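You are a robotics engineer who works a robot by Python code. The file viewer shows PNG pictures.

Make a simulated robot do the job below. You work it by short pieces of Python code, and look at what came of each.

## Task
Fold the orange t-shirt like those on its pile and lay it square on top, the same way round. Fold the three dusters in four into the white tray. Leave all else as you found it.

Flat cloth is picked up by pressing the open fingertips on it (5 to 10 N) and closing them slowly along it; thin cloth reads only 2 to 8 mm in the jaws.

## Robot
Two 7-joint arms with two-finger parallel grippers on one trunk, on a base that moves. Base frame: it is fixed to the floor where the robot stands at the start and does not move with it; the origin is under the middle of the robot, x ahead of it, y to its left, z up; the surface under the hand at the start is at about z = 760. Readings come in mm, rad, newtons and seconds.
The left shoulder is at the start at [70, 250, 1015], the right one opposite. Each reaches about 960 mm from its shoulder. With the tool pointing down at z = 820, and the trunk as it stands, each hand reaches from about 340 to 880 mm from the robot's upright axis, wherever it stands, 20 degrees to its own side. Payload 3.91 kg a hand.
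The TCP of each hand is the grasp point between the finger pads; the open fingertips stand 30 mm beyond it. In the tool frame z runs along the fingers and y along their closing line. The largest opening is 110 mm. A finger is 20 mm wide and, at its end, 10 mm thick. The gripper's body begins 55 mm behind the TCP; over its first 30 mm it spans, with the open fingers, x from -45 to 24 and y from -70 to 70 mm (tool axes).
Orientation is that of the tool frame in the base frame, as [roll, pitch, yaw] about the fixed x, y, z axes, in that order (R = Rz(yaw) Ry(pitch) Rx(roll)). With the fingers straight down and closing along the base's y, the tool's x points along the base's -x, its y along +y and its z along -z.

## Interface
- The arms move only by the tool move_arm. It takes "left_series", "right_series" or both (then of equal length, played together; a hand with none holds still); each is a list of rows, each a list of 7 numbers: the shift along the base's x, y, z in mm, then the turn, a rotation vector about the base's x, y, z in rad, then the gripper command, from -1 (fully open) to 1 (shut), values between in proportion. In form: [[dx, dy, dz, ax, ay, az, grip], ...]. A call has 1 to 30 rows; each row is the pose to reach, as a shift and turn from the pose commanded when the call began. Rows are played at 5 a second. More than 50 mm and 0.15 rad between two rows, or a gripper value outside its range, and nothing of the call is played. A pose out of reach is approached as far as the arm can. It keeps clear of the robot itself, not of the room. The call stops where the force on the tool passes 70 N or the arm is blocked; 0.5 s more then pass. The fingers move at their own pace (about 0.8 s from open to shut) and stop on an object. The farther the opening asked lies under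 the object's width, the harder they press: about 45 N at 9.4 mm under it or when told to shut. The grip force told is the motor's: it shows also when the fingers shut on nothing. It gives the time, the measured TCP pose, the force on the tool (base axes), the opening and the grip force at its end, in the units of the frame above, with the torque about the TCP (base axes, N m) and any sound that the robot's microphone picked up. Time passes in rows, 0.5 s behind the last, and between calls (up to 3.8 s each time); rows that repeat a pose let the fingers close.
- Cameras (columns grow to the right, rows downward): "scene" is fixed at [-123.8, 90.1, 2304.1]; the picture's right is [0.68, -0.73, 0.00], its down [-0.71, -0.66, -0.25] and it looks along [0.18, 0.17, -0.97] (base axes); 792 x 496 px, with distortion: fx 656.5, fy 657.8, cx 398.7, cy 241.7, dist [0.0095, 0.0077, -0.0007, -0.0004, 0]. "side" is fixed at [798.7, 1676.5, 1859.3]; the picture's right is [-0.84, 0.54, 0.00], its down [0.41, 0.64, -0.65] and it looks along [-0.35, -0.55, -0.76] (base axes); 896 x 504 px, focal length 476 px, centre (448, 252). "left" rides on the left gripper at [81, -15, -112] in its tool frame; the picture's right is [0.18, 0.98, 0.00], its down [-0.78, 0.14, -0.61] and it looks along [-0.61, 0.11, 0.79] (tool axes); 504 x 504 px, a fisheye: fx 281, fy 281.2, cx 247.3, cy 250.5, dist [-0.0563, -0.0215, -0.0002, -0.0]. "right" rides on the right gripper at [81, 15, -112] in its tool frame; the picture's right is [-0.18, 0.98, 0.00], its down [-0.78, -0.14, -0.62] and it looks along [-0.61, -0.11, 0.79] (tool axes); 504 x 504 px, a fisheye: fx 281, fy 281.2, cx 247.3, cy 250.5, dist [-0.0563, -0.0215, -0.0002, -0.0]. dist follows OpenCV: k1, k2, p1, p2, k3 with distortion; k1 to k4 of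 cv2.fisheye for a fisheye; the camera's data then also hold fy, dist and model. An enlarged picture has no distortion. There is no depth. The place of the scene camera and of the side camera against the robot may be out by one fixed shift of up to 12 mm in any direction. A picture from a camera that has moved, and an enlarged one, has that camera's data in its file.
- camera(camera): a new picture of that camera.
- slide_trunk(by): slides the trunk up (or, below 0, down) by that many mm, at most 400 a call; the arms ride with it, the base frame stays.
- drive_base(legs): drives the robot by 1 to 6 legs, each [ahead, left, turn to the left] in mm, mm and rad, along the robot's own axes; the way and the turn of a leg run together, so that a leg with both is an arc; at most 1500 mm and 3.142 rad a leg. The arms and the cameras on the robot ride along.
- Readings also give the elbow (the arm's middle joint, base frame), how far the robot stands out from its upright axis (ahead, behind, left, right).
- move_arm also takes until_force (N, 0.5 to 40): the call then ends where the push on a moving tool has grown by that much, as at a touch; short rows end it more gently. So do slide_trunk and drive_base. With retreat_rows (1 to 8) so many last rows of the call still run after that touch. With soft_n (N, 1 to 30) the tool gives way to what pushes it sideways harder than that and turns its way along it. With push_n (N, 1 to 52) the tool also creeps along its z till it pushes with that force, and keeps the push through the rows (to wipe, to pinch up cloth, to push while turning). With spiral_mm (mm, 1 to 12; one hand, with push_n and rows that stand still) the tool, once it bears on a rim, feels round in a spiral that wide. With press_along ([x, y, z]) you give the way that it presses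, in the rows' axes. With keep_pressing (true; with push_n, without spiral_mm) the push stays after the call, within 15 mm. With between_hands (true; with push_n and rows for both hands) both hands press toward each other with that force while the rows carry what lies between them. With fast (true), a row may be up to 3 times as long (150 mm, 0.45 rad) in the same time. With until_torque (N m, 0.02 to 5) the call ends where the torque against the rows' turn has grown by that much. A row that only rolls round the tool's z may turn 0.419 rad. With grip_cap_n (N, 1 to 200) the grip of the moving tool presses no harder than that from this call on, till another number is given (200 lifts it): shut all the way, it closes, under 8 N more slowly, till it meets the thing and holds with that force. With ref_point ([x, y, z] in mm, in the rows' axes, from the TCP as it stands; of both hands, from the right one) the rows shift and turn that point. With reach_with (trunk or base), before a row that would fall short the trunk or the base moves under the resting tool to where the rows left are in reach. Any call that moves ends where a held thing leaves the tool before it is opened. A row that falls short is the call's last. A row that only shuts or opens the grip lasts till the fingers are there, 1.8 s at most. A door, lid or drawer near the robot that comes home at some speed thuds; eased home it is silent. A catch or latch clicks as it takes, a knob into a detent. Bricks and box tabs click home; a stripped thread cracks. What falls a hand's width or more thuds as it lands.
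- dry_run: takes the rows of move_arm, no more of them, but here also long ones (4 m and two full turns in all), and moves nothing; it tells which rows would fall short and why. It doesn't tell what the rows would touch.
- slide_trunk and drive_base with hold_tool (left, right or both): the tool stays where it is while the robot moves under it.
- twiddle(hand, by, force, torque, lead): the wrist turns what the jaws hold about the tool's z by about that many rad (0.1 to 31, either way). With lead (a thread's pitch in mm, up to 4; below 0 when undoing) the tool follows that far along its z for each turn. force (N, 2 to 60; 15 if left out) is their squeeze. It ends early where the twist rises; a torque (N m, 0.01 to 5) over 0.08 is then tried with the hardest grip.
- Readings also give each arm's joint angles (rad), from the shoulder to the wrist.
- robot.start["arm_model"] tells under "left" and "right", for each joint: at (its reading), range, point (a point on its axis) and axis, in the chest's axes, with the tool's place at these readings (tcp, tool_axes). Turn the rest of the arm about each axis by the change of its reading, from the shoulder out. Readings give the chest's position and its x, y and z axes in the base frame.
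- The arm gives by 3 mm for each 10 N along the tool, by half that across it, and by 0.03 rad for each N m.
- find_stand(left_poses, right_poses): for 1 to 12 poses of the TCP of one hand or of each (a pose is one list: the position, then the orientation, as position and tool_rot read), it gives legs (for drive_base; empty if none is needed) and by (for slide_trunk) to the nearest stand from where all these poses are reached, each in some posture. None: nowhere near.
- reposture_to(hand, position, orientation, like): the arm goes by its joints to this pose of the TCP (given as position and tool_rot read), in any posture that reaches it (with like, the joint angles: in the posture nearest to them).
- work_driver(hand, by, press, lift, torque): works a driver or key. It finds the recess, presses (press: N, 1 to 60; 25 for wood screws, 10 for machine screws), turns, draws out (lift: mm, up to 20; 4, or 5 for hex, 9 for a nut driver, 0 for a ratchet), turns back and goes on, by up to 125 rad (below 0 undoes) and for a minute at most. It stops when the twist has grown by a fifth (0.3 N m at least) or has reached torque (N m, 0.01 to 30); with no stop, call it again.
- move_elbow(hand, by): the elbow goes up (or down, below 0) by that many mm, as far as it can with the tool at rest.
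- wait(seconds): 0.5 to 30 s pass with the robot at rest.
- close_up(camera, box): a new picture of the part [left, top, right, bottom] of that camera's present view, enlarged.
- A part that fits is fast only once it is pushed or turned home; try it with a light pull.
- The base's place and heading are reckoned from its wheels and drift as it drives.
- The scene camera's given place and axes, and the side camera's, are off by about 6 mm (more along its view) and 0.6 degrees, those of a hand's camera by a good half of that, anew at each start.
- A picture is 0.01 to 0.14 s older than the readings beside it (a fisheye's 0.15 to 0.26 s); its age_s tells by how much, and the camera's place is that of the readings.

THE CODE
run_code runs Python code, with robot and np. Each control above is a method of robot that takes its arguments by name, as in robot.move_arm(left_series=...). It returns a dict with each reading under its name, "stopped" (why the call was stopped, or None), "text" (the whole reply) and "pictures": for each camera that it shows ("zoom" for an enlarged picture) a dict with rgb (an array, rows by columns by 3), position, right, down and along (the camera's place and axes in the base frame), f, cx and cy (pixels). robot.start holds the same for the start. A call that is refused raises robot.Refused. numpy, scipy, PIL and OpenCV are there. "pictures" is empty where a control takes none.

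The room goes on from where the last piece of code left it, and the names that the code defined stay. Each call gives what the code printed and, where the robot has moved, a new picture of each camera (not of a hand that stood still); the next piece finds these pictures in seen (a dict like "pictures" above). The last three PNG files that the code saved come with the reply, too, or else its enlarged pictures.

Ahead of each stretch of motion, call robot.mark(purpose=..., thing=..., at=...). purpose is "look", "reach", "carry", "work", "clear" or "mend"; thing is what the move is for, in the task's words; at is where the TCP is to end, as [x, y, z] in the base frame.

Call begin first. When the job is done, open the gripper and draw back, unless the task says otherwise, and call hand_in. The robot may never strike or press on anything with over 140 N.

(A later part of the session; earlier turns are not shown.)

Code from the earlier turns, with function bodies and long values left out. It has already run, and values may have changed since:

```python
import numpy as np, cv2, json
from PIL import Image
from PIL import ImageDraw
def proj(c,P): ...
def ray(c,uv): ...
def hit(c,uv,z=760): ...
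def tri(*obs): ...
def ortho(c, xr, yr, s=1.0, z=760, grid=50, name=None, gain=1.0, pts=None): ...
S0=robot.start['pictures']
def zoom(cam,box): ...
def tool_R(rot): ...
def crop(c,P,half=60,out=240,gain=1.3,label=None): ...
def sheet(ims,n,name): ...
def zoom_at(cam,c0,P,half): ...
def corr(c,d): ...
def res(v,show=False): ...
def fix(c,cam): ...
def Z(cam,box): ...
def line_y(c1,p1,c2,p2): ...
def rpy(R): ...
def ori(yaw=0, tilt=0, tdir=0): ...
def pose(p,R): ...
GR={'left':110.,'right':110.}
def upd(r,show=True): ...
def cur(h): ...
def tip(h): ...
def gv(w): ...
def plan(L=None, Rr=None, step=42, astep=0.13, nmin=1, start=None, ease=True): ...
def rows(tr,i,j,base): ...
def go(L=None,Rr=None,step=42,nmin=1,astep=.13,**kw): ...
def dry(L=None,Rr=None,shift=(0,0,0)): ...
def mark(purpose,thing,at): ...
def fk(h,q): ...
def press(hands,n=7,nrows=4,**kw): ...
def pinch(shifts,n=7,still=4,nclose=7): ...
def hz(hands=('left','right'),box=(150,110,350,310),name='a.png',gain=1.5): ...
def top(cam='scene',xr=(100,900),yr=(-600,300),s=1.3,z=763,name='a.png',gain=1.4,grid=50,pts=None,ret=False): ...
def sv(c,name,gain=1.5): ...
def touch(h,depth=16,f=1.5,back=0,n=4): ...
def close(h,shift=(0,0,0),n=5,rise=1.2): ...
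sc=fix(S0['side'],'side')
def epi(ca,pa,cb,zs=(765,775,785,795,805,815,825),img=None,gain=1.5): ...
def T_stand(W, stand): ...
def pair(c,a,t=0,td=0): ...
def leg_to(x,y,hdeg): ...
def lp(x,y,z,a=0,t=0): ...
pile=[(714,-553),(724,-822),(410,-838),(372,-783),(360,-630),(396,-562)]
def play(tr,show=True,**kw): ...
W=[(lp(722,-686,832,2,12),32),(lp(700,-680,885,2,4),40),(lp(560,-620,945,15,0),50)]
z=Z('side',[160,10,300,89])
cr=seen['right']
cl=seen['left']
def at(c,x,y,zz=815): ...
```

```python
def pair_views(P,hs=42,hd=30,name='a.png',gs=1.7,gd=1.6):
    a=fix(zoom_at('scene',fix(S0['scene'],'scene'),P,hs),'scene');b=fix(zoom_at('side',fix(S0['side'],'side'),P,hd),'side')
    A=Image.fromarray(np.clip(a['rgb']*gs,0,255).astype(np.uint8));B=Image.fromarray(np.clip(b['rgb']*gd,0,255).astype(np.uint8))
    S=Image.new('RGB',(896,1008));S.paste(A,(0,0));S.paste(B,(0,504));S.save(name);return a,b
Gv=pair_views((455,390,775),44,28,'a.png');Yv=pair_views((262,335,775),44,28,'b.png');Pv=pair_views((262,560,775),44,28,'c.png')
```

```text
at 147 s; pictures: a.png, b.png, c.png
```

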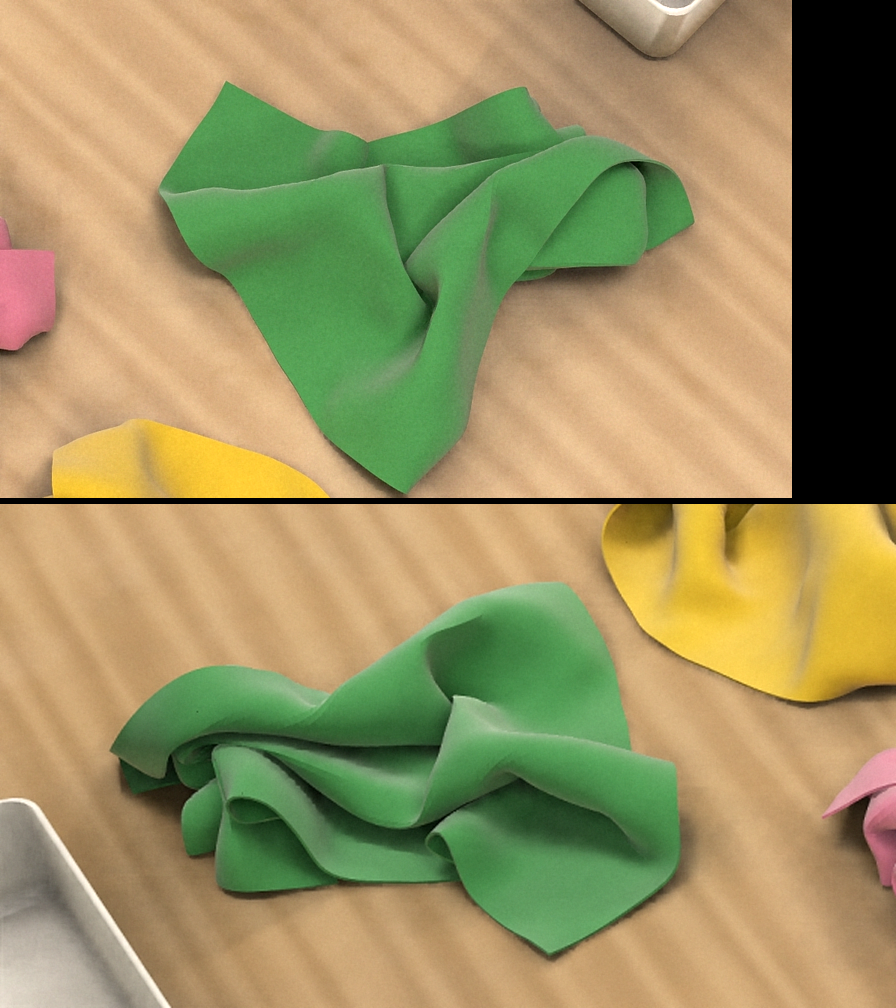

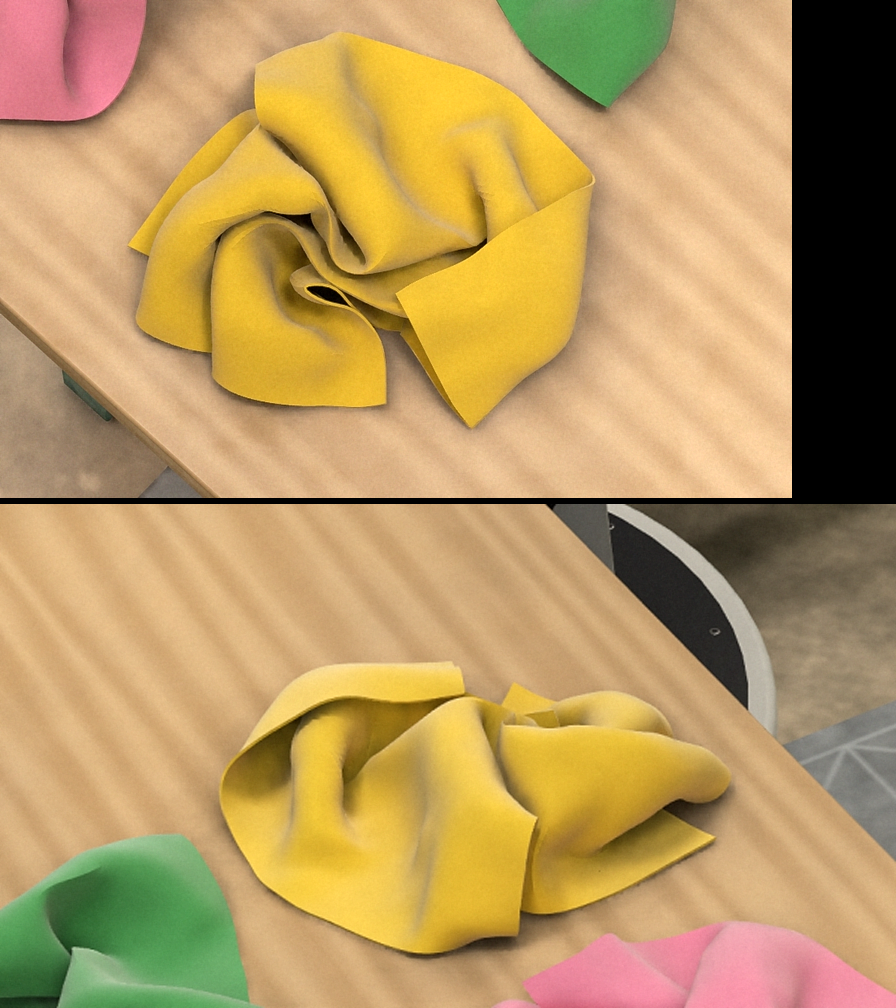

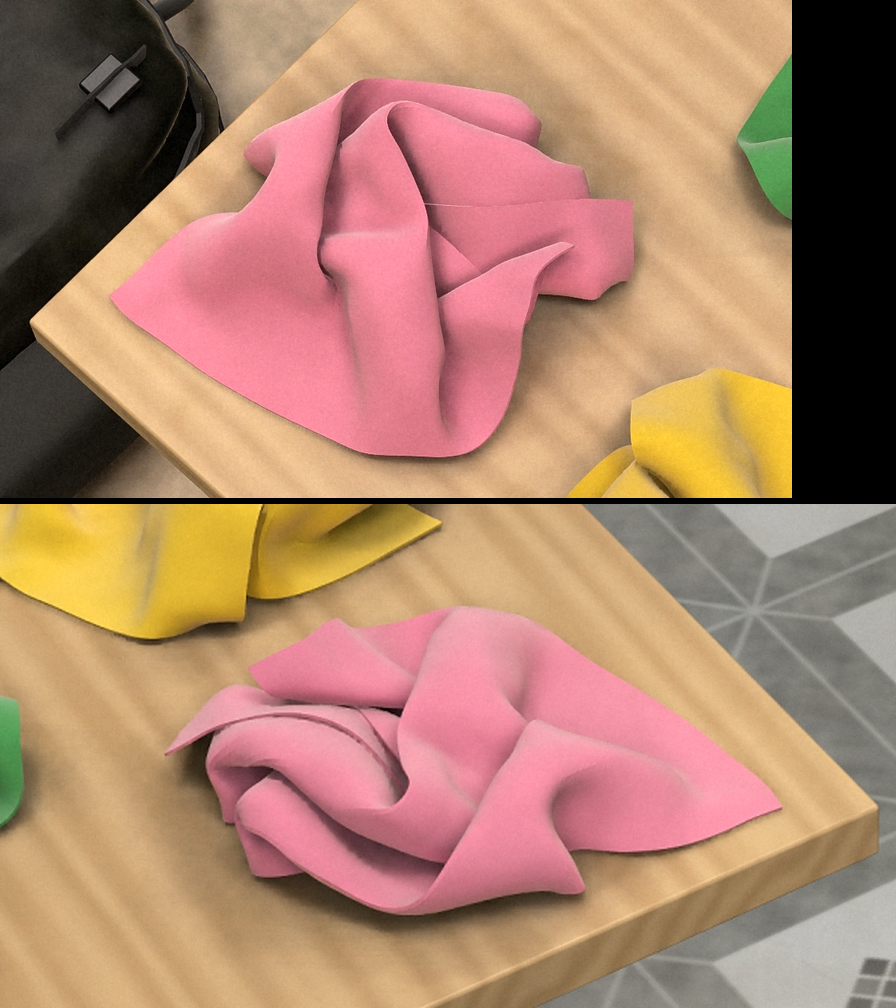

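```python
def t2(V,a,b): 
    p,e=tri((V[0],a),(V[1],(b[0],b[1]-504)));return p.round(1),round(e[0],1)
print('G1',t2(Gv,(227,82),(552,955)));print('G1 edge',t2(Gv,(170,176),(680,868)),t2(Gv,(160,191),(677,765)));print('G1 other',t2(Gv,(320,130),(462,885)))
print('G3',t2(Gv,(694,222),(121,792)),t2(Gv,(694,222),(110,750)))
for p in[(405,492),(325,435),(465,430),(225,275)]:print(p,hit(Gv[0],p,765).round(),hit(Gv[0],p,780).round())
epi(Gv[0],[(405,492),(325,435),(465,430),(225,275)],Gv[1]).save('a.png')
print('leg',hit(sc,(415,303),0).round(),hit(sc,(418,300),0).round(),hit(sc,(411,303),0).round())
ortho(Gv[0],(340,600),(270,540),2.6,z=765,name='b.png',gain=1.6)
```

```text
G1 (array([467. , 502.9, 765.5]), 0.3)
G1 edge (array([410.7, 490.3, 771.7]), 2.7) (array([395.2, 478. , 805.5]), 2.0)
G1 other (array([478.7, 454.9, 769.4]), 2.3)
G3 (array([565.3, 308. , 750. ]), 1.4) (array([561. , 304.6, 766.3]), 1.6)
(405, 492) [377. 315. 765.] [372. 313. 780.]
(325, 435) [372. 358. 765.] [367. 355. 780.]
(465, 430) [416. 315. 765.] [411. 313. 780.]
(225, 275) [397. 441. 765.] [392. 438. 780.]
leg [268. 538.   0.] [248. 531.   0.] [284. 528.  -0.]
at 147 s; pictures: a.png, b.png
```

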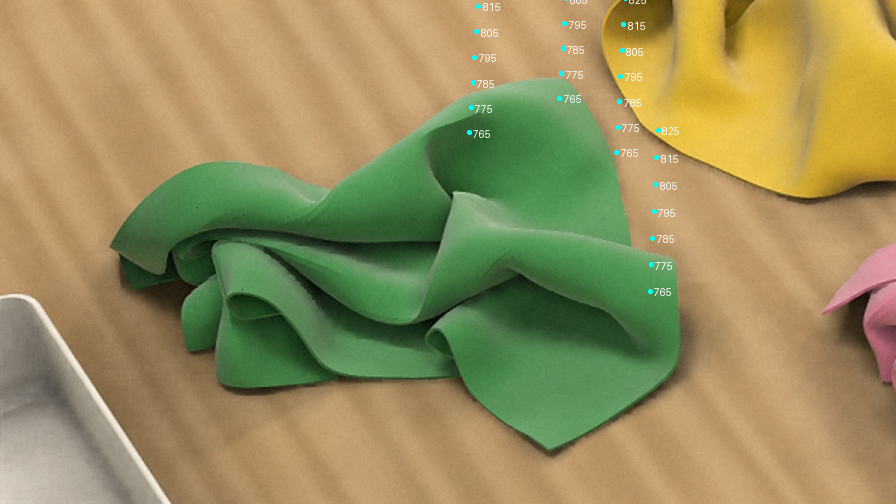

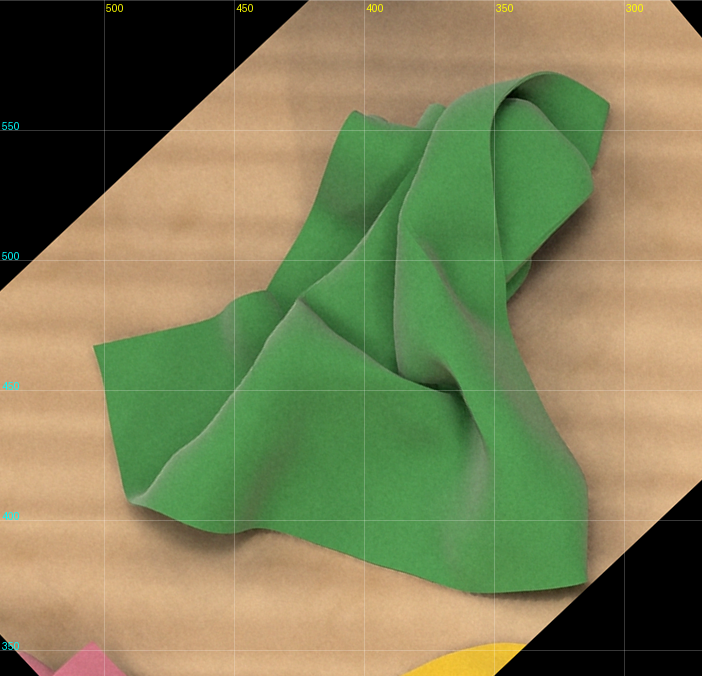

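```python
mark('reach','green duster',(455,491,855))
r=upd(robot.drive_base(legs=[leg_to(25,230,0)]));print(r['robot x, y, heading'])
Lw=[((500,380,900),ori(-115),36),((456,491,828),ori(-167),30)]
Rw=[((480,170,910),ori(20),36),((385,325,835),ori(97),30)]
d=dry(Lw+[((455,491,762),ori(-167))],Rw+[((385,329,762),ori(97))])
if 'every row' in d['text']: r=go(Lw,Rw,astep=.14)
```

```text
t 150.7 stopped None
  left tip [512.9 221.3 944.7] F [0.3 0.3 0. ] open 50.4 gf 0.1 q [ 1.52  0.33 -1.64  1.86  1.5  -1.49  0.48]
  right tip [620.6  30.4 946.3] F [ 0.9 -2.6 -0.5] open 49.7 gf 0.0 q [ 1.55  0.73 -1.66  1.74  1.53 -1.47  2.06]
[21.1, 228.5, 0.001]
every row is in reach
t 157.1 stopped None
  left tip [456.1 490.7 827.9] F [0.4 0.6 0.1] open 29.9 gf 0.0 q [ 1.43  1.01 -1.91  2.16  1.24 -1.24 -1.7 ]
  right tip [385.4 324.7 833.9] F [  3.5 -11.   -2.8] open 29.9 gf 0.0 q [ 1.42  0.05 -1.88  1.91  1.32 -1.32  0.22]
   left joints allow a turn about the tool's z of: [1.222, -4.712] | right joints allow a turn about the tool's z of: [3.142, -3.142]
at 157 s; pictures: scene, right, left, side
```

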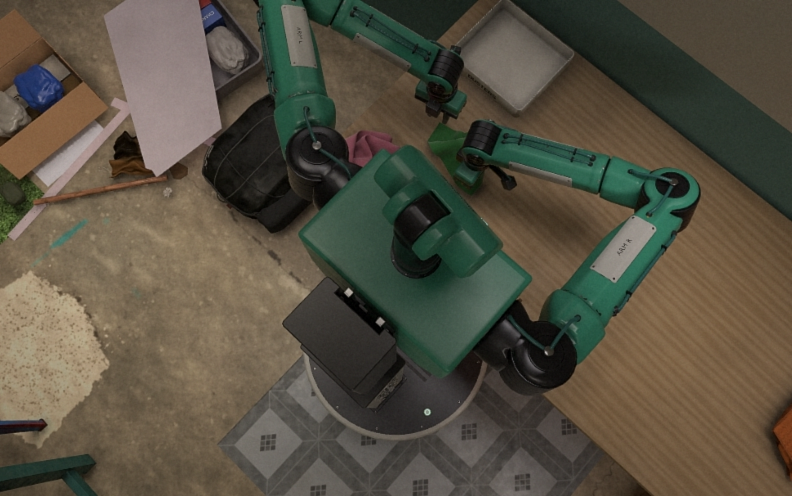

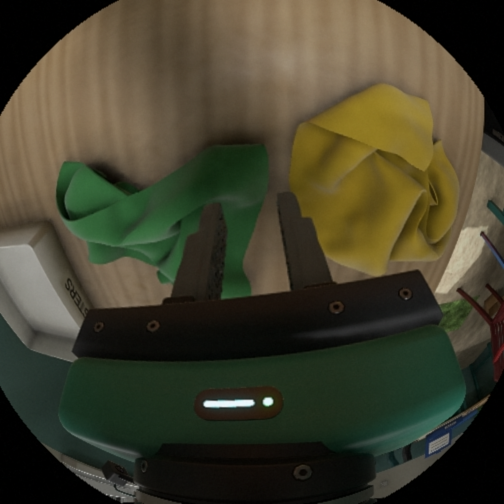

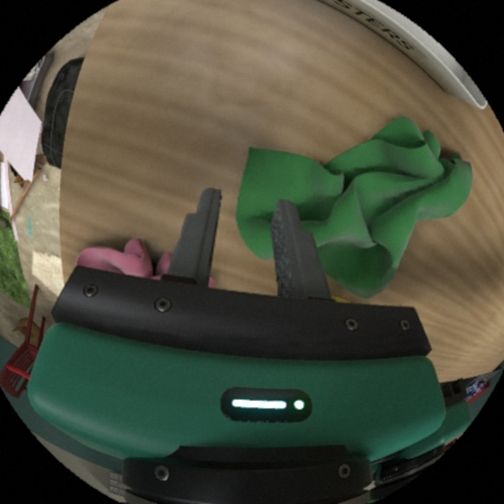

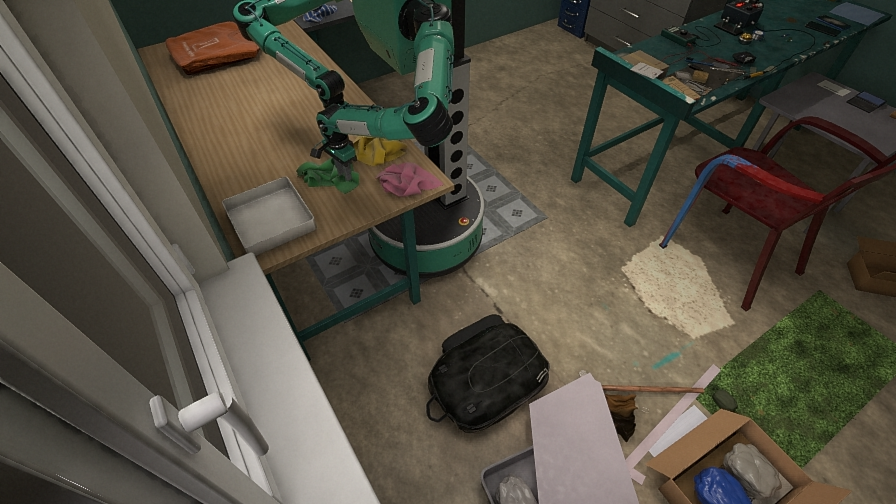

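```python
def feet(I,xr,yr,s,p,R,w,col=(255,0,255)):
    D=ImageDraw.Draw(I)
    for sg in(1,-1):
        Q=[np.array(p)+R@[a,sg*(w/2+b),0] for a,b in[(-10,0),(10,0),(10,10),(-10,10),(-10,0)]]
        D.line([((yr[1]-q[1])*s,(xr[1]-q[0])*s) for q in Q],fill=col,width=1)
    return I
def spot(h,p,R,w,z=764,half=70,s=4,gain=1.6,c=None):
    xr=(p[0]-half,p[0]+half);yr=(p[1]-half,p[1]+half)
    if c is None:
        c0=robot.camera(camera=h)['pictures'][h];uv=proj(c0,np.array([p[0],p[1],z]));k=95
        c=zoom(h,[max(0,uv[0]-k),max(0,uv[1]-k),min(504,uv[0]+k),min(504,uv[1]+k)])
    return feet(ortho(c,xr,yr,s,z,25,None,gain),xr,yr,s,p,R,w)
sheet([spot('left',(455,491,764),ori(-167),30,gain=1.2),spot('right',(385,329,764),ori(97),30,gain=2)],2,'a.png')
```

```text
at 157 s; pictures: a.png
```

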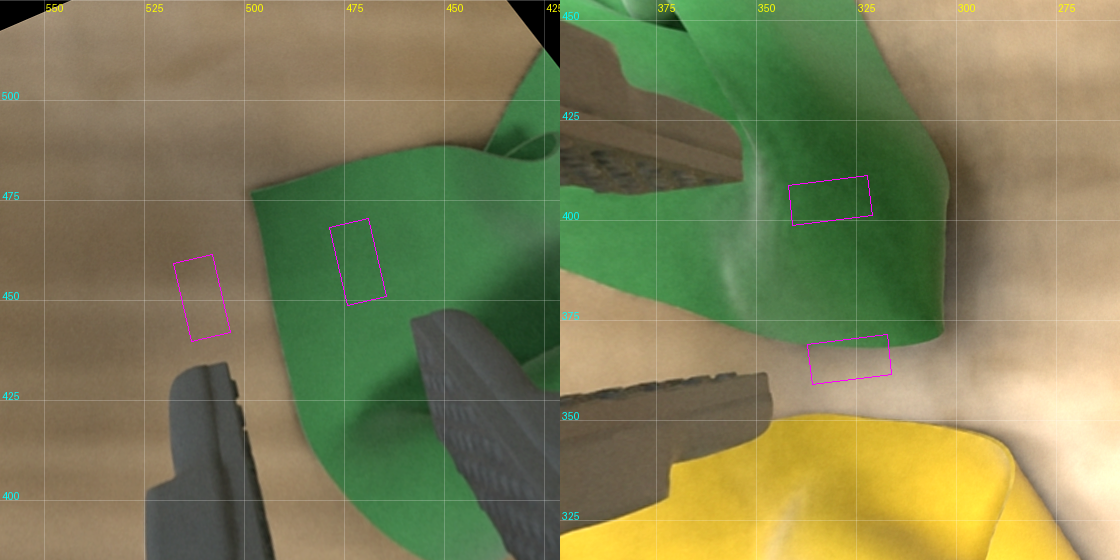

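```python
nL=np.array([.22,-.975,0])
r=go([((465,486.5,790),ori(-167,3,-77),30),((465,486.5,765),ori(-167,4,-77),30)],[((379,317,795),ori(92,3,0),30),((378,317,765),ori(92,4,0),30)],step=24)
r=pinch({'left':13*nL,'right':(13,0,0)},5,still=5,nclose=5)
hz(gain=1.8)
```

```text
t 158.2 stopped None
  left tip [465.9 486.9 765.2] F [0.1 0.5 0.4] open 29.9 gf 0.0 q [ 1.32  0.97 -1.95  2.05  1.15 -1.07 -1.73]
  right tip [378.2 316.8 765.6] F [  3.6 -10.7  -2.2] open 29.9 gf 0.1 q [ 1.32  0.03 -2.    1.88  1.11 -1.28  0.39]
   left joints allow a turn about the tool's z of: [1.396, -4.887] | right joints allow a turn about the tool's z of: [3.491, -3.491]
t 160.5 stopped None
  left tip [468.  474.2 760.8] F [-0.4  1.6  5.5] open 0.0 gf 10.4 q [ 1.31  0.94 -1.94  2.03  1.15 -1.08 -1.71]
  right tip [389.8 317.1 760.4] F [  1.6 -10.8   4.7] open 1.8 gf 44.8 q [ 1.32  0.04 -1.99  1.84  1.12 -1.27  0.35]
   left joints allow a turn about the tool's z of: [1.396, -4.887] | right joints allow a turn about the tool's z of: [3.665, -3.491]
at 161 s; pictures: scene, right, left, side, a.png
```

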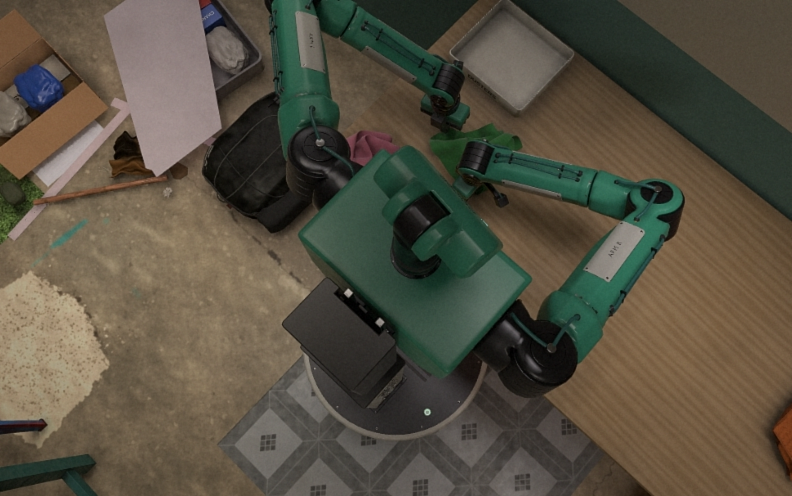

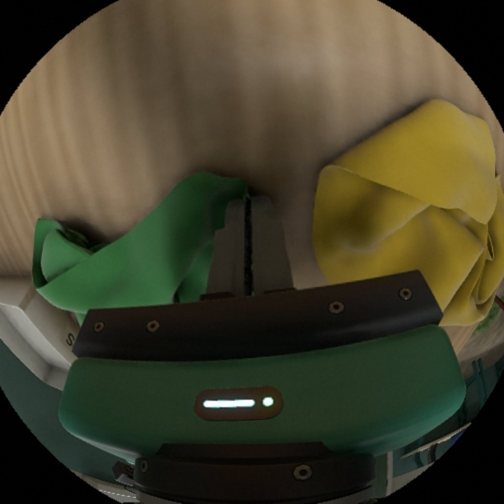

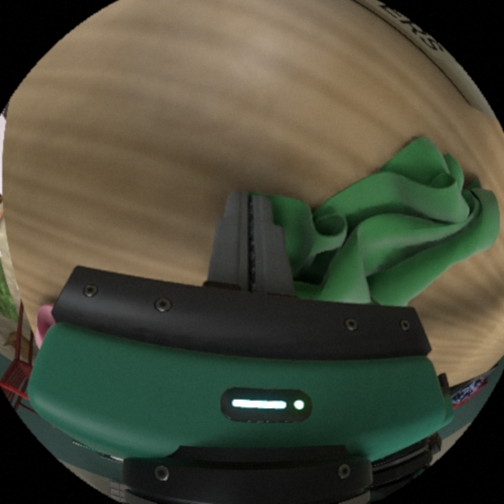

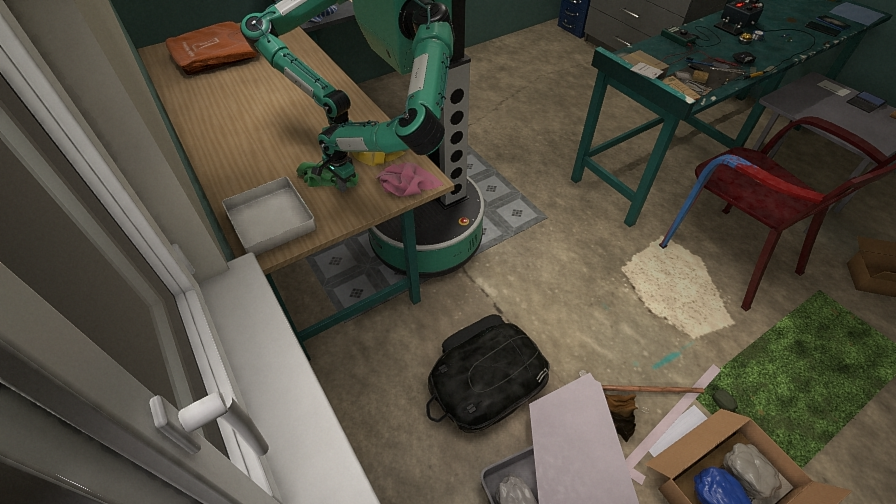

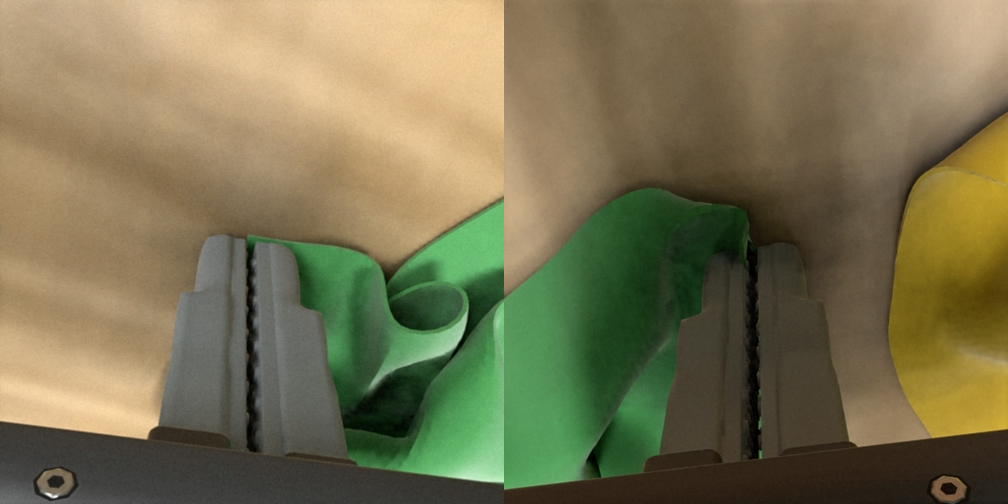

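```python
zl=zoom('left',(150,110,350,310));c1=hit(zl,(248,235),763);c2=hit(zl,(345,247),765);print(c1,c2)
e=np.array([-.975,-.22,0]);g=c1+14*e+(8+12)*nL;print(g)
p=tip('left');mark('mend','green duster',(g[0],g[1],792))
r=go([((p[0],p[1],775),None,8),((g[0],g[1],780),ori(-167),24),((g[0],g[1],766),ori(-167),24)],step=14)
hz(('left',),gain=1.3)
```

```text
[483.07491089 480.19178003 763.        ] [490.00174527 456.09036008 765.        ]
[473.82491089 457.61178003 763.        ]
t 161.7 stopped None
  left tip [473.9 457.2 764.7] F [0.2 0.3 0.3] open 24.1 gf 0.1 q [ 1.32  0.86 -1.93  2.01  1.16 -1.16 -1.65]
  right tip [390.1 317.  760.4] F [  2.1 -11.2   5.2] open 1.8 gf 44.3 q [ 1.32  0.04 -1.99  1.84  1.12 -1.27  0.35]
   left joints allow a turn about the tool's z of: [1.396, -4.887]
at 162 s; pictures: scene, left, side, a.png
```

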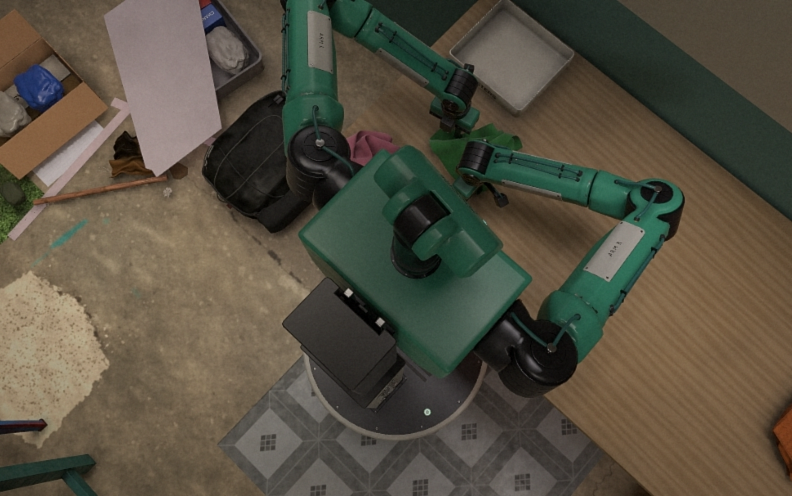

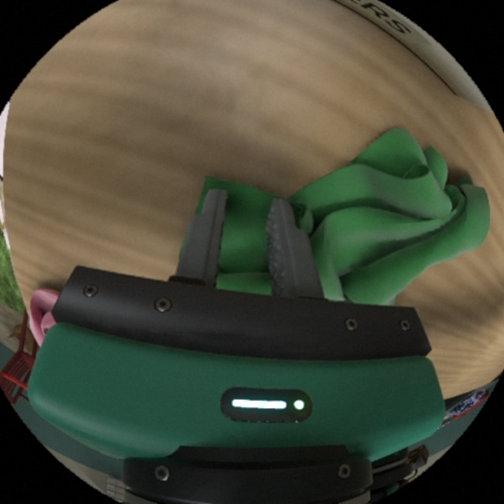

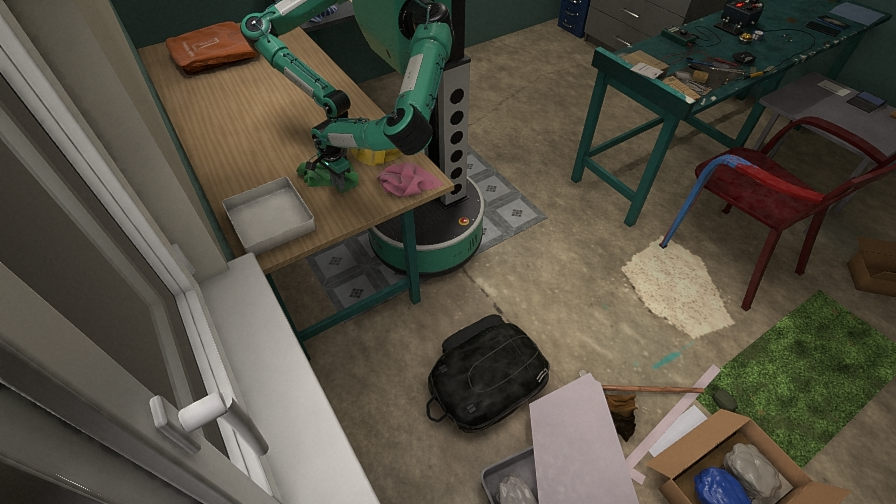

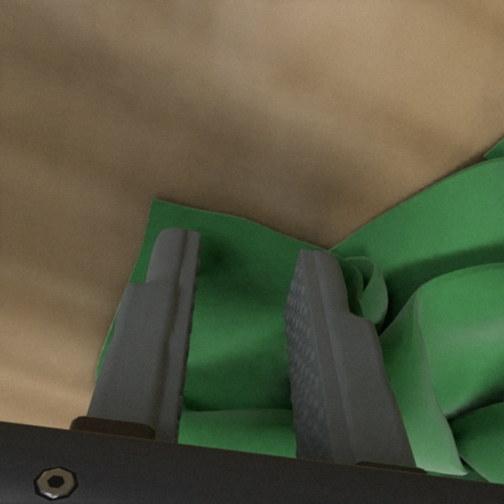

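```python
r=pinch({'left':(0,0,0)},7,still=5,nclose=5)
hz(gain=1.5)
```

```text
t 164.9 stopped None
  left tip [473.9 456.3 762.2] F [ 0.6 -0.6  7.6] open 0.0 gf 33.4 q [ 1.31  0.86 -1.93  2.01  1.14 -1.15 -1.65]
  right tip [390.  317.  760.4] F [  2.5 -10.9   5.2] open 1.8 gf 44.9 q [ 1.32  0.04 -1.99  1.84  1.12 -1.27  0.35]
   left joints allow a turn about the tool's z of: [1.396, -4.887]
at 165 s; pictures: scene, left, side, a.png
```

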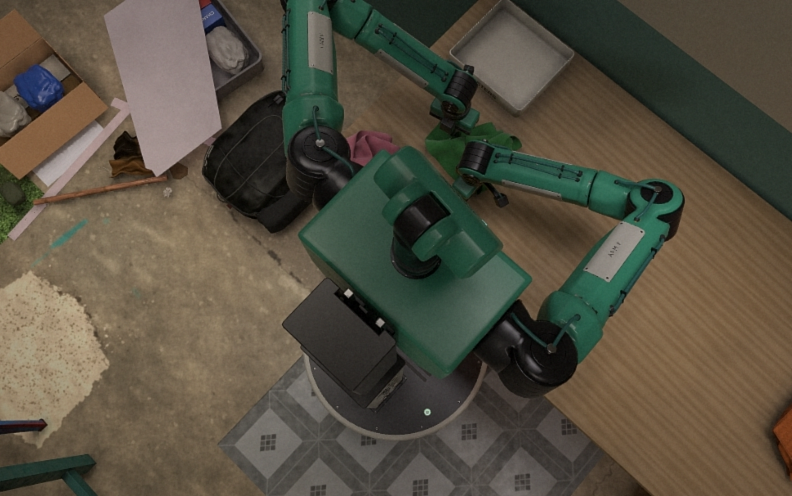

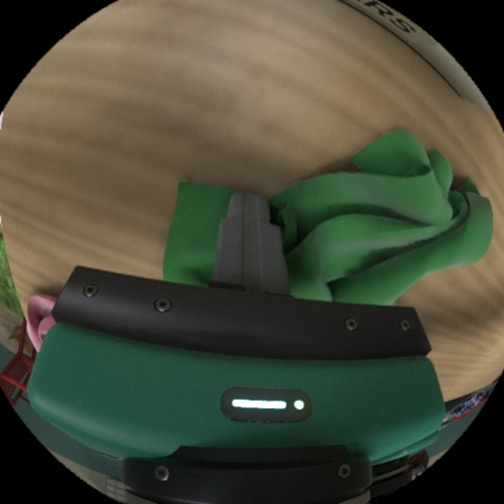

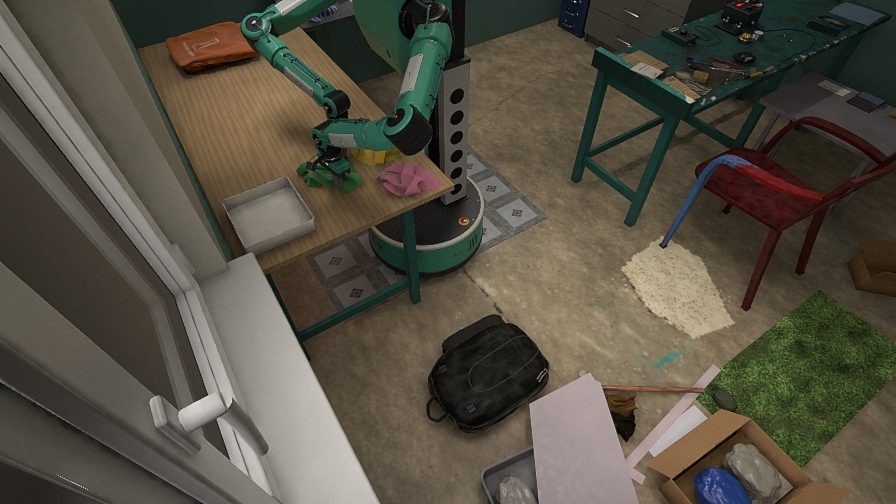

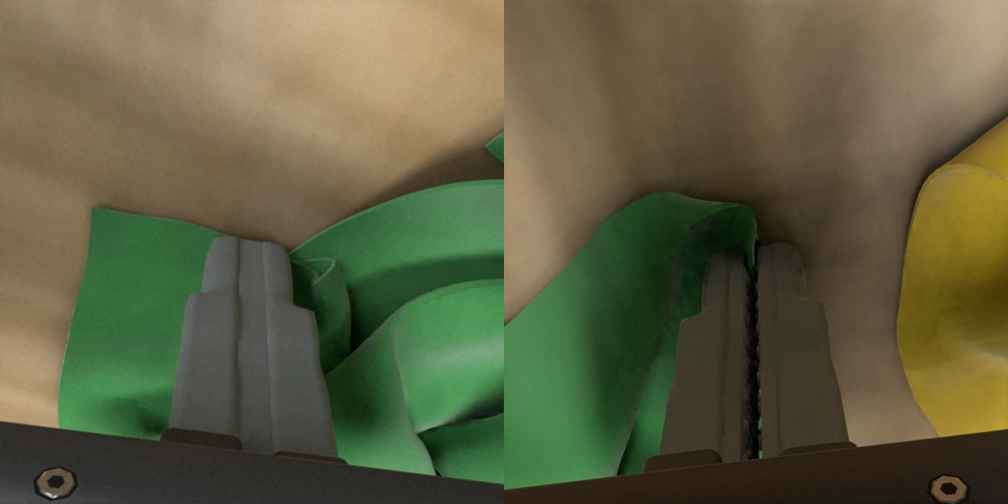

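```python
d=-38*nL+8*(-e)
mark('mend','green duster',cur('left')[0]+d)
rs=[[*map(float,d*k/4),0,0,0,1.] for k in range(1,5)]
rs=[[a[0],a[1],0.7,0,0,0,1.] for a in rs]+[[float(d[0]),float(d[1]),8,0,0,0,gv(12)],[float(d[0]),float(d[1]),18,0,0,0,gv(40)]]
r=upd(robot.move_arm(left_series=rs));GR['left']=40.
p=tip('left');spot('left',p,ori(-167),40,z=763,gain=1.2).save('a.png')
```

```text
t 166.5 stopped None
  left tip [472.7 496.1 778.1] F [0.2 0.5 0.2] open 39.6 gf 0.1 q [ 1.34  0.96 -1.93  2.04  1.18 -1.16 -1.74]
  right tip [390.  317.1 760.4] F [  2.3 -11.3   5.4] open 1.8 gf 44.8 q [ 1.32  0.04 -1.99  1.84  1.12 -1.27  0.35]
   left joints allow a turn about the tool's z of: [1.396, -4.887]
at 167 s; pictures: scene, left, side, a.png
```

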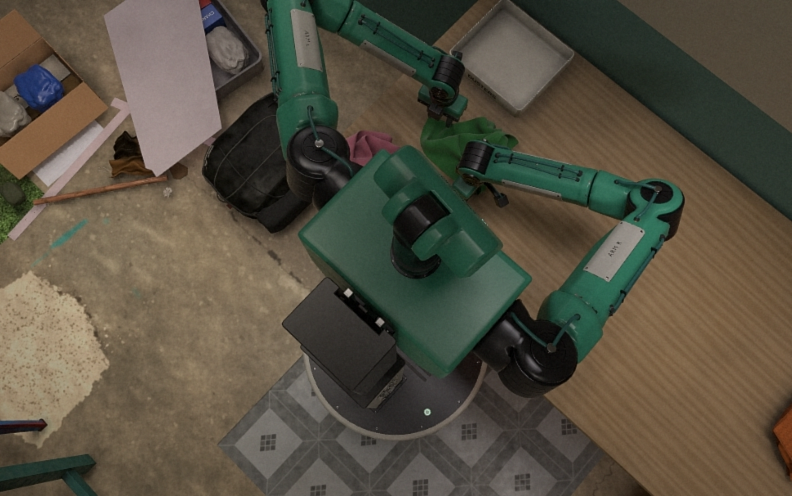

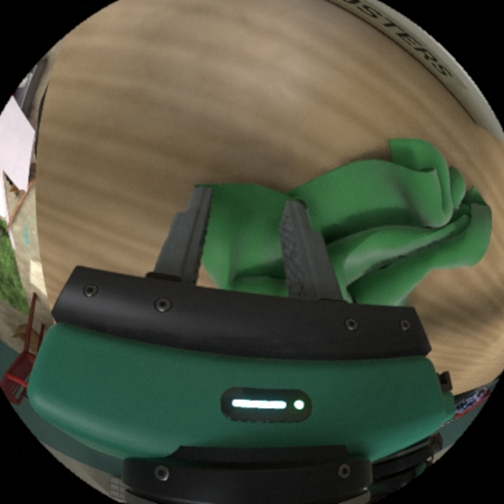

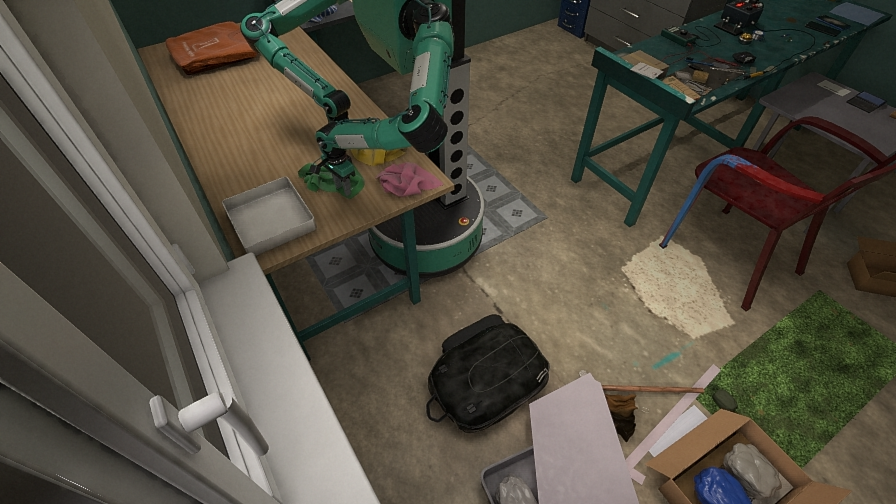

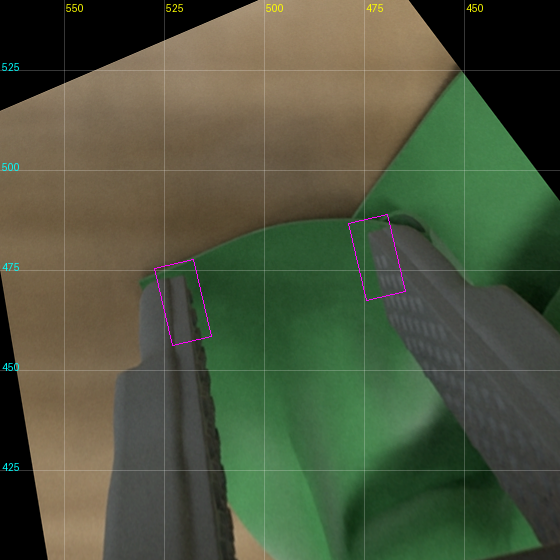

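```python
mark('reach','green duster',(466,502,792))
r=go([((465.5,502.5,765),ori(-167),36)],step=14)
r=pinch({'left':(0,0,0)},8,still=4,nclose=7)
hz(('left',),gain=1.4)
```

```text
t 167.6 stopped None
  left tip [465.6 502.8 764.2] F [0.5 0.4 0.1] open 35.6 gf 0.0 q [ 1.32  0.98 -1.94  2.04  1.15 -1.14 -1.74]
  right tip [390.1 317.  760.4] F [  2.  -11.2   5.2] open 1.8 gf 44.6 q [ 1.32  0.04 -1.99  1.84  1.12 -1.27  0.35]
   left joints allow a turn about the tool's z of: [1.396, -4.887]
t 176.5 stopped None
  left tip [466.3 501.7 761.5] F [ 0.7  1.2 11. ] open 2.2 gf 45.1 q [ 1.31  0.98 -1.93  2.03  1.14 -1.13 -1.74]
  right tip [390.  317.  760.5] F [  2.9 -10.9   3.9] open 1.8 gf 44.9 q [ 1.32  0.04 -1.99  1.84  1.12 -1.27  0.35]
   left joints allow a turn about the tool's z of: [1.396, -4.887]
at 177 s; pictures: scene, left, side, a.png
```

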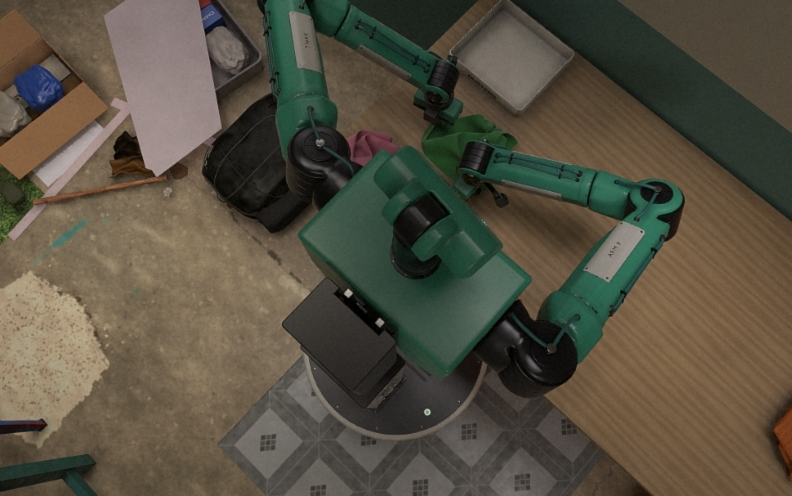

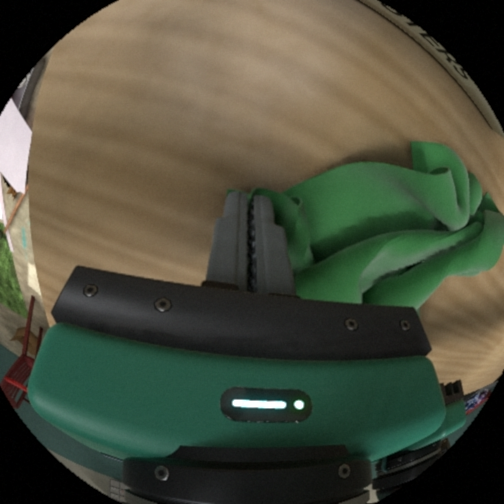

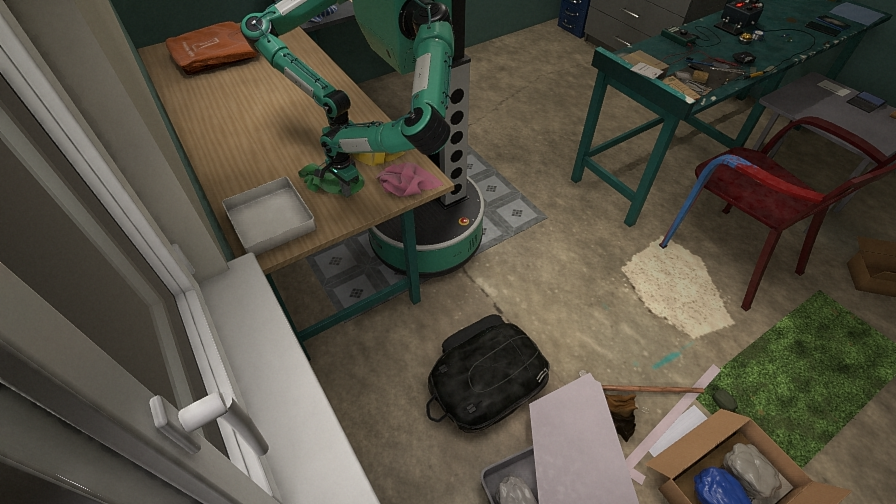

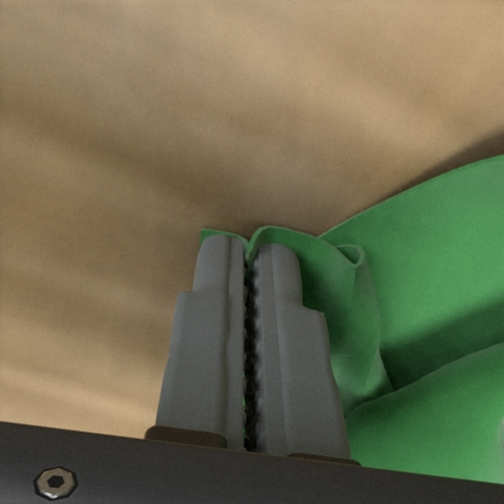

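```python
Lw=[((468,495,870),ori(-152)),((478,450,1010),ori(-120)),((470,350,1080),ori(-98)),((450,278,1090),ori(-90))]
Rw=[((405,302,870),ori(92)),((440,240,1010),ori(91)),((455,128,1080),ori(90)),((440,50,1090),ori(90))]
mark('work','green duster',(450,278,1120))
r=go(Lw,Rw,step=36)
z=Z('side',[230,10,430,190]);sv(z,'a.png');z2=Z('scene',[480,110,760,330]);sv(z2,'b.png',1.6)
```

```text
t 181.1 stopped None
  left tip [ 449.3  278.2 1086.3] F [ 0.3  0.3 -0.2] open 2.2 gf 45.2 q [ 1.82  0.49 -1.56  2.1   1.83 -1.56  0.03]
  right tip [ 440.6   49.2 1088. ] F [  3.7 -10.9  -2.6] open 1.8 gf 45.6 q [ 1.79  0.87 -1.51  2.26  1.82 -1.65 -0.16]
   left joints allow a turn about the tool's z of: [2.967, -3.665] | right joints allow a turn about the tool's z of: [3.142, -2.793]
at 182 s; pictures: scene, right, left, side, a.png, b.png
```

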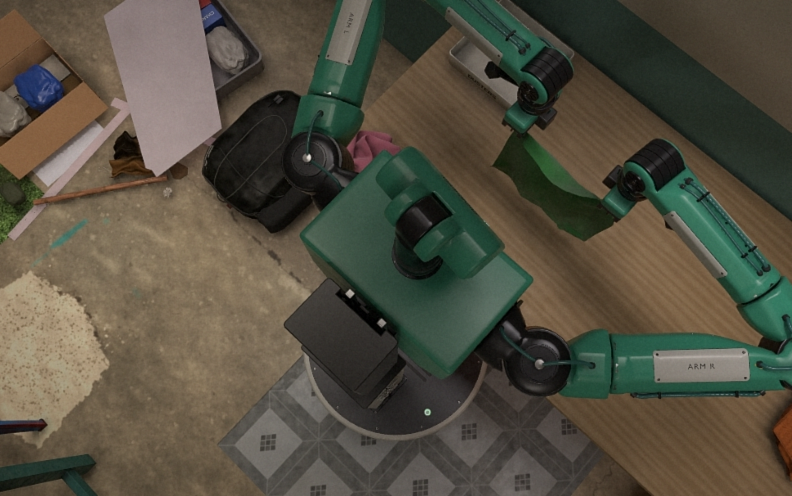

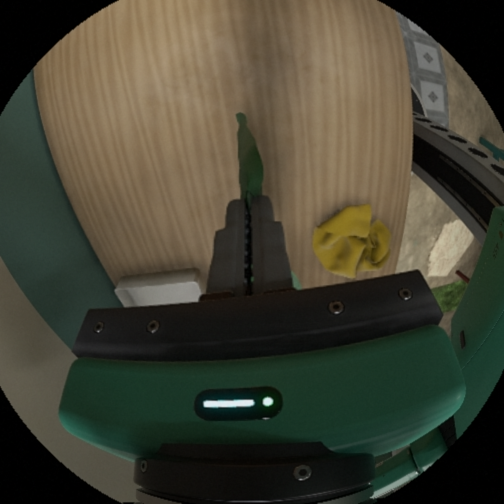

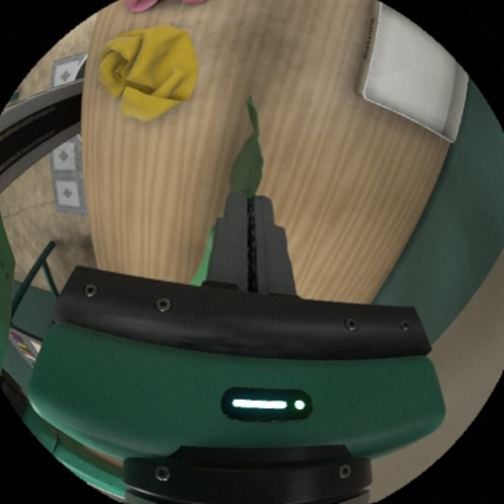

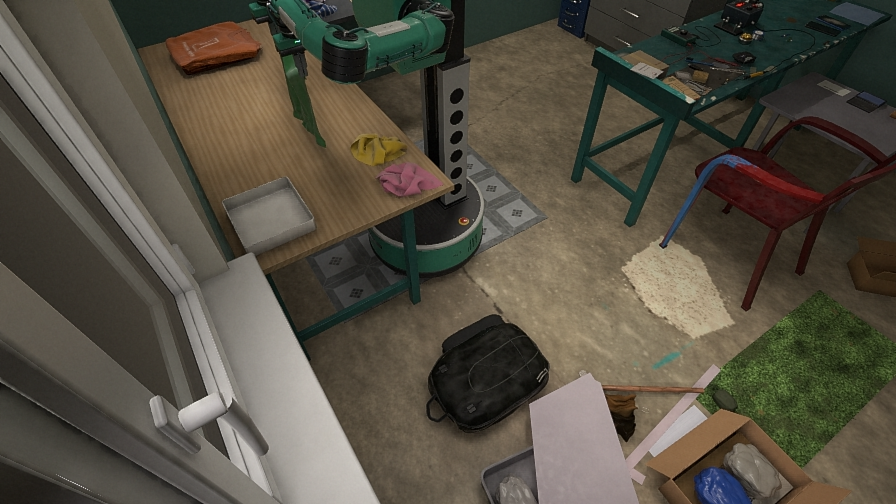

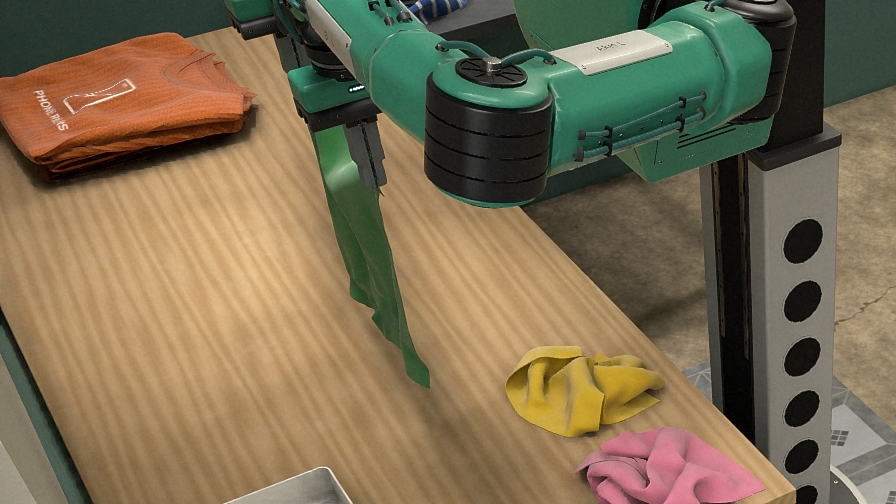

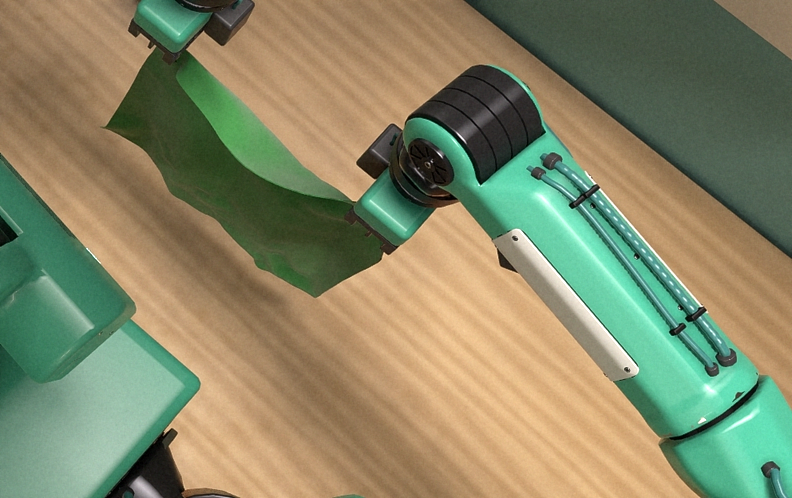

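```python
print(tri((z,(430,388)),(z2,(106,126))))
print(tri((z,(352,298)),(z2,(315,297))))
cl=seen['left'];cr=seen['right']
print(tri((cl,(250,97)),(z2,(106,126))),tri((cr,(240,113)),(z2,(315,297))))
```

```text
(array([448.87240533, 318.52853276, 825.98617695]), [2.6479658536003803, 2.647965853600454])
(array([457.05102146,  41.92465445, 803.48565469]), [4.761398424841593, 4.761398424841596])
(array([444.97822693, 317.77970489, 831.45195251]), [1.1924959489380162, 1.192495948937808]) (array([450.61138328,  36.88796605, 825.48304704]), [4.535160454890387, 4.535160454890363])
at 182 s; pictures: none, as the robot has not moved
```

```python
def dp(x,yc,z,sp,dxl=6,dzr=10): return ((x+dxl,yc+sp/2,z),ori(-90)),((x-dxl,yc-sp/2,z+dzr),ori(90))
W=[dp(425,160,1045,266),dp(445,160,1015,272),dp(500,160,985,272),dp(580,160,915,272),dp(650,160,862,272)]
mark('work','green duster',(656,296,892))
r=go([w[0] for w in W],[w[1] for w in W],step=26)
c=top(xr=(350,780),yr=(-60,400),s=2,name='a.png',gain=1.6);z=Z('side',[220,70,380,185]);sv(z,'b.png')
```

```text
t 185.7 stopped None
  left tip [654.5 291.2 862.8] F [ -0.4 -10.9   0.3] open 2.2 gf 44.7 q [ 1.49  0.36 -1.79  1.45  1.52 -1.31 -0.48]
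  right tip [642.9  28.3 872.1] F [ 3.9  0.6 -2.8] open 1.8 gf 45.6 q [ 1.45  0.69 -1.7   1.62  1.47 -1.35 -0.62]
   left joints allow a turn about the tool's z of: [2.443, -3.491] | right joints allow a turn about the tool's z of: [3.665, -2.269]
at 186 s; pictures: scene, right, left, side, a.png, b.png
```

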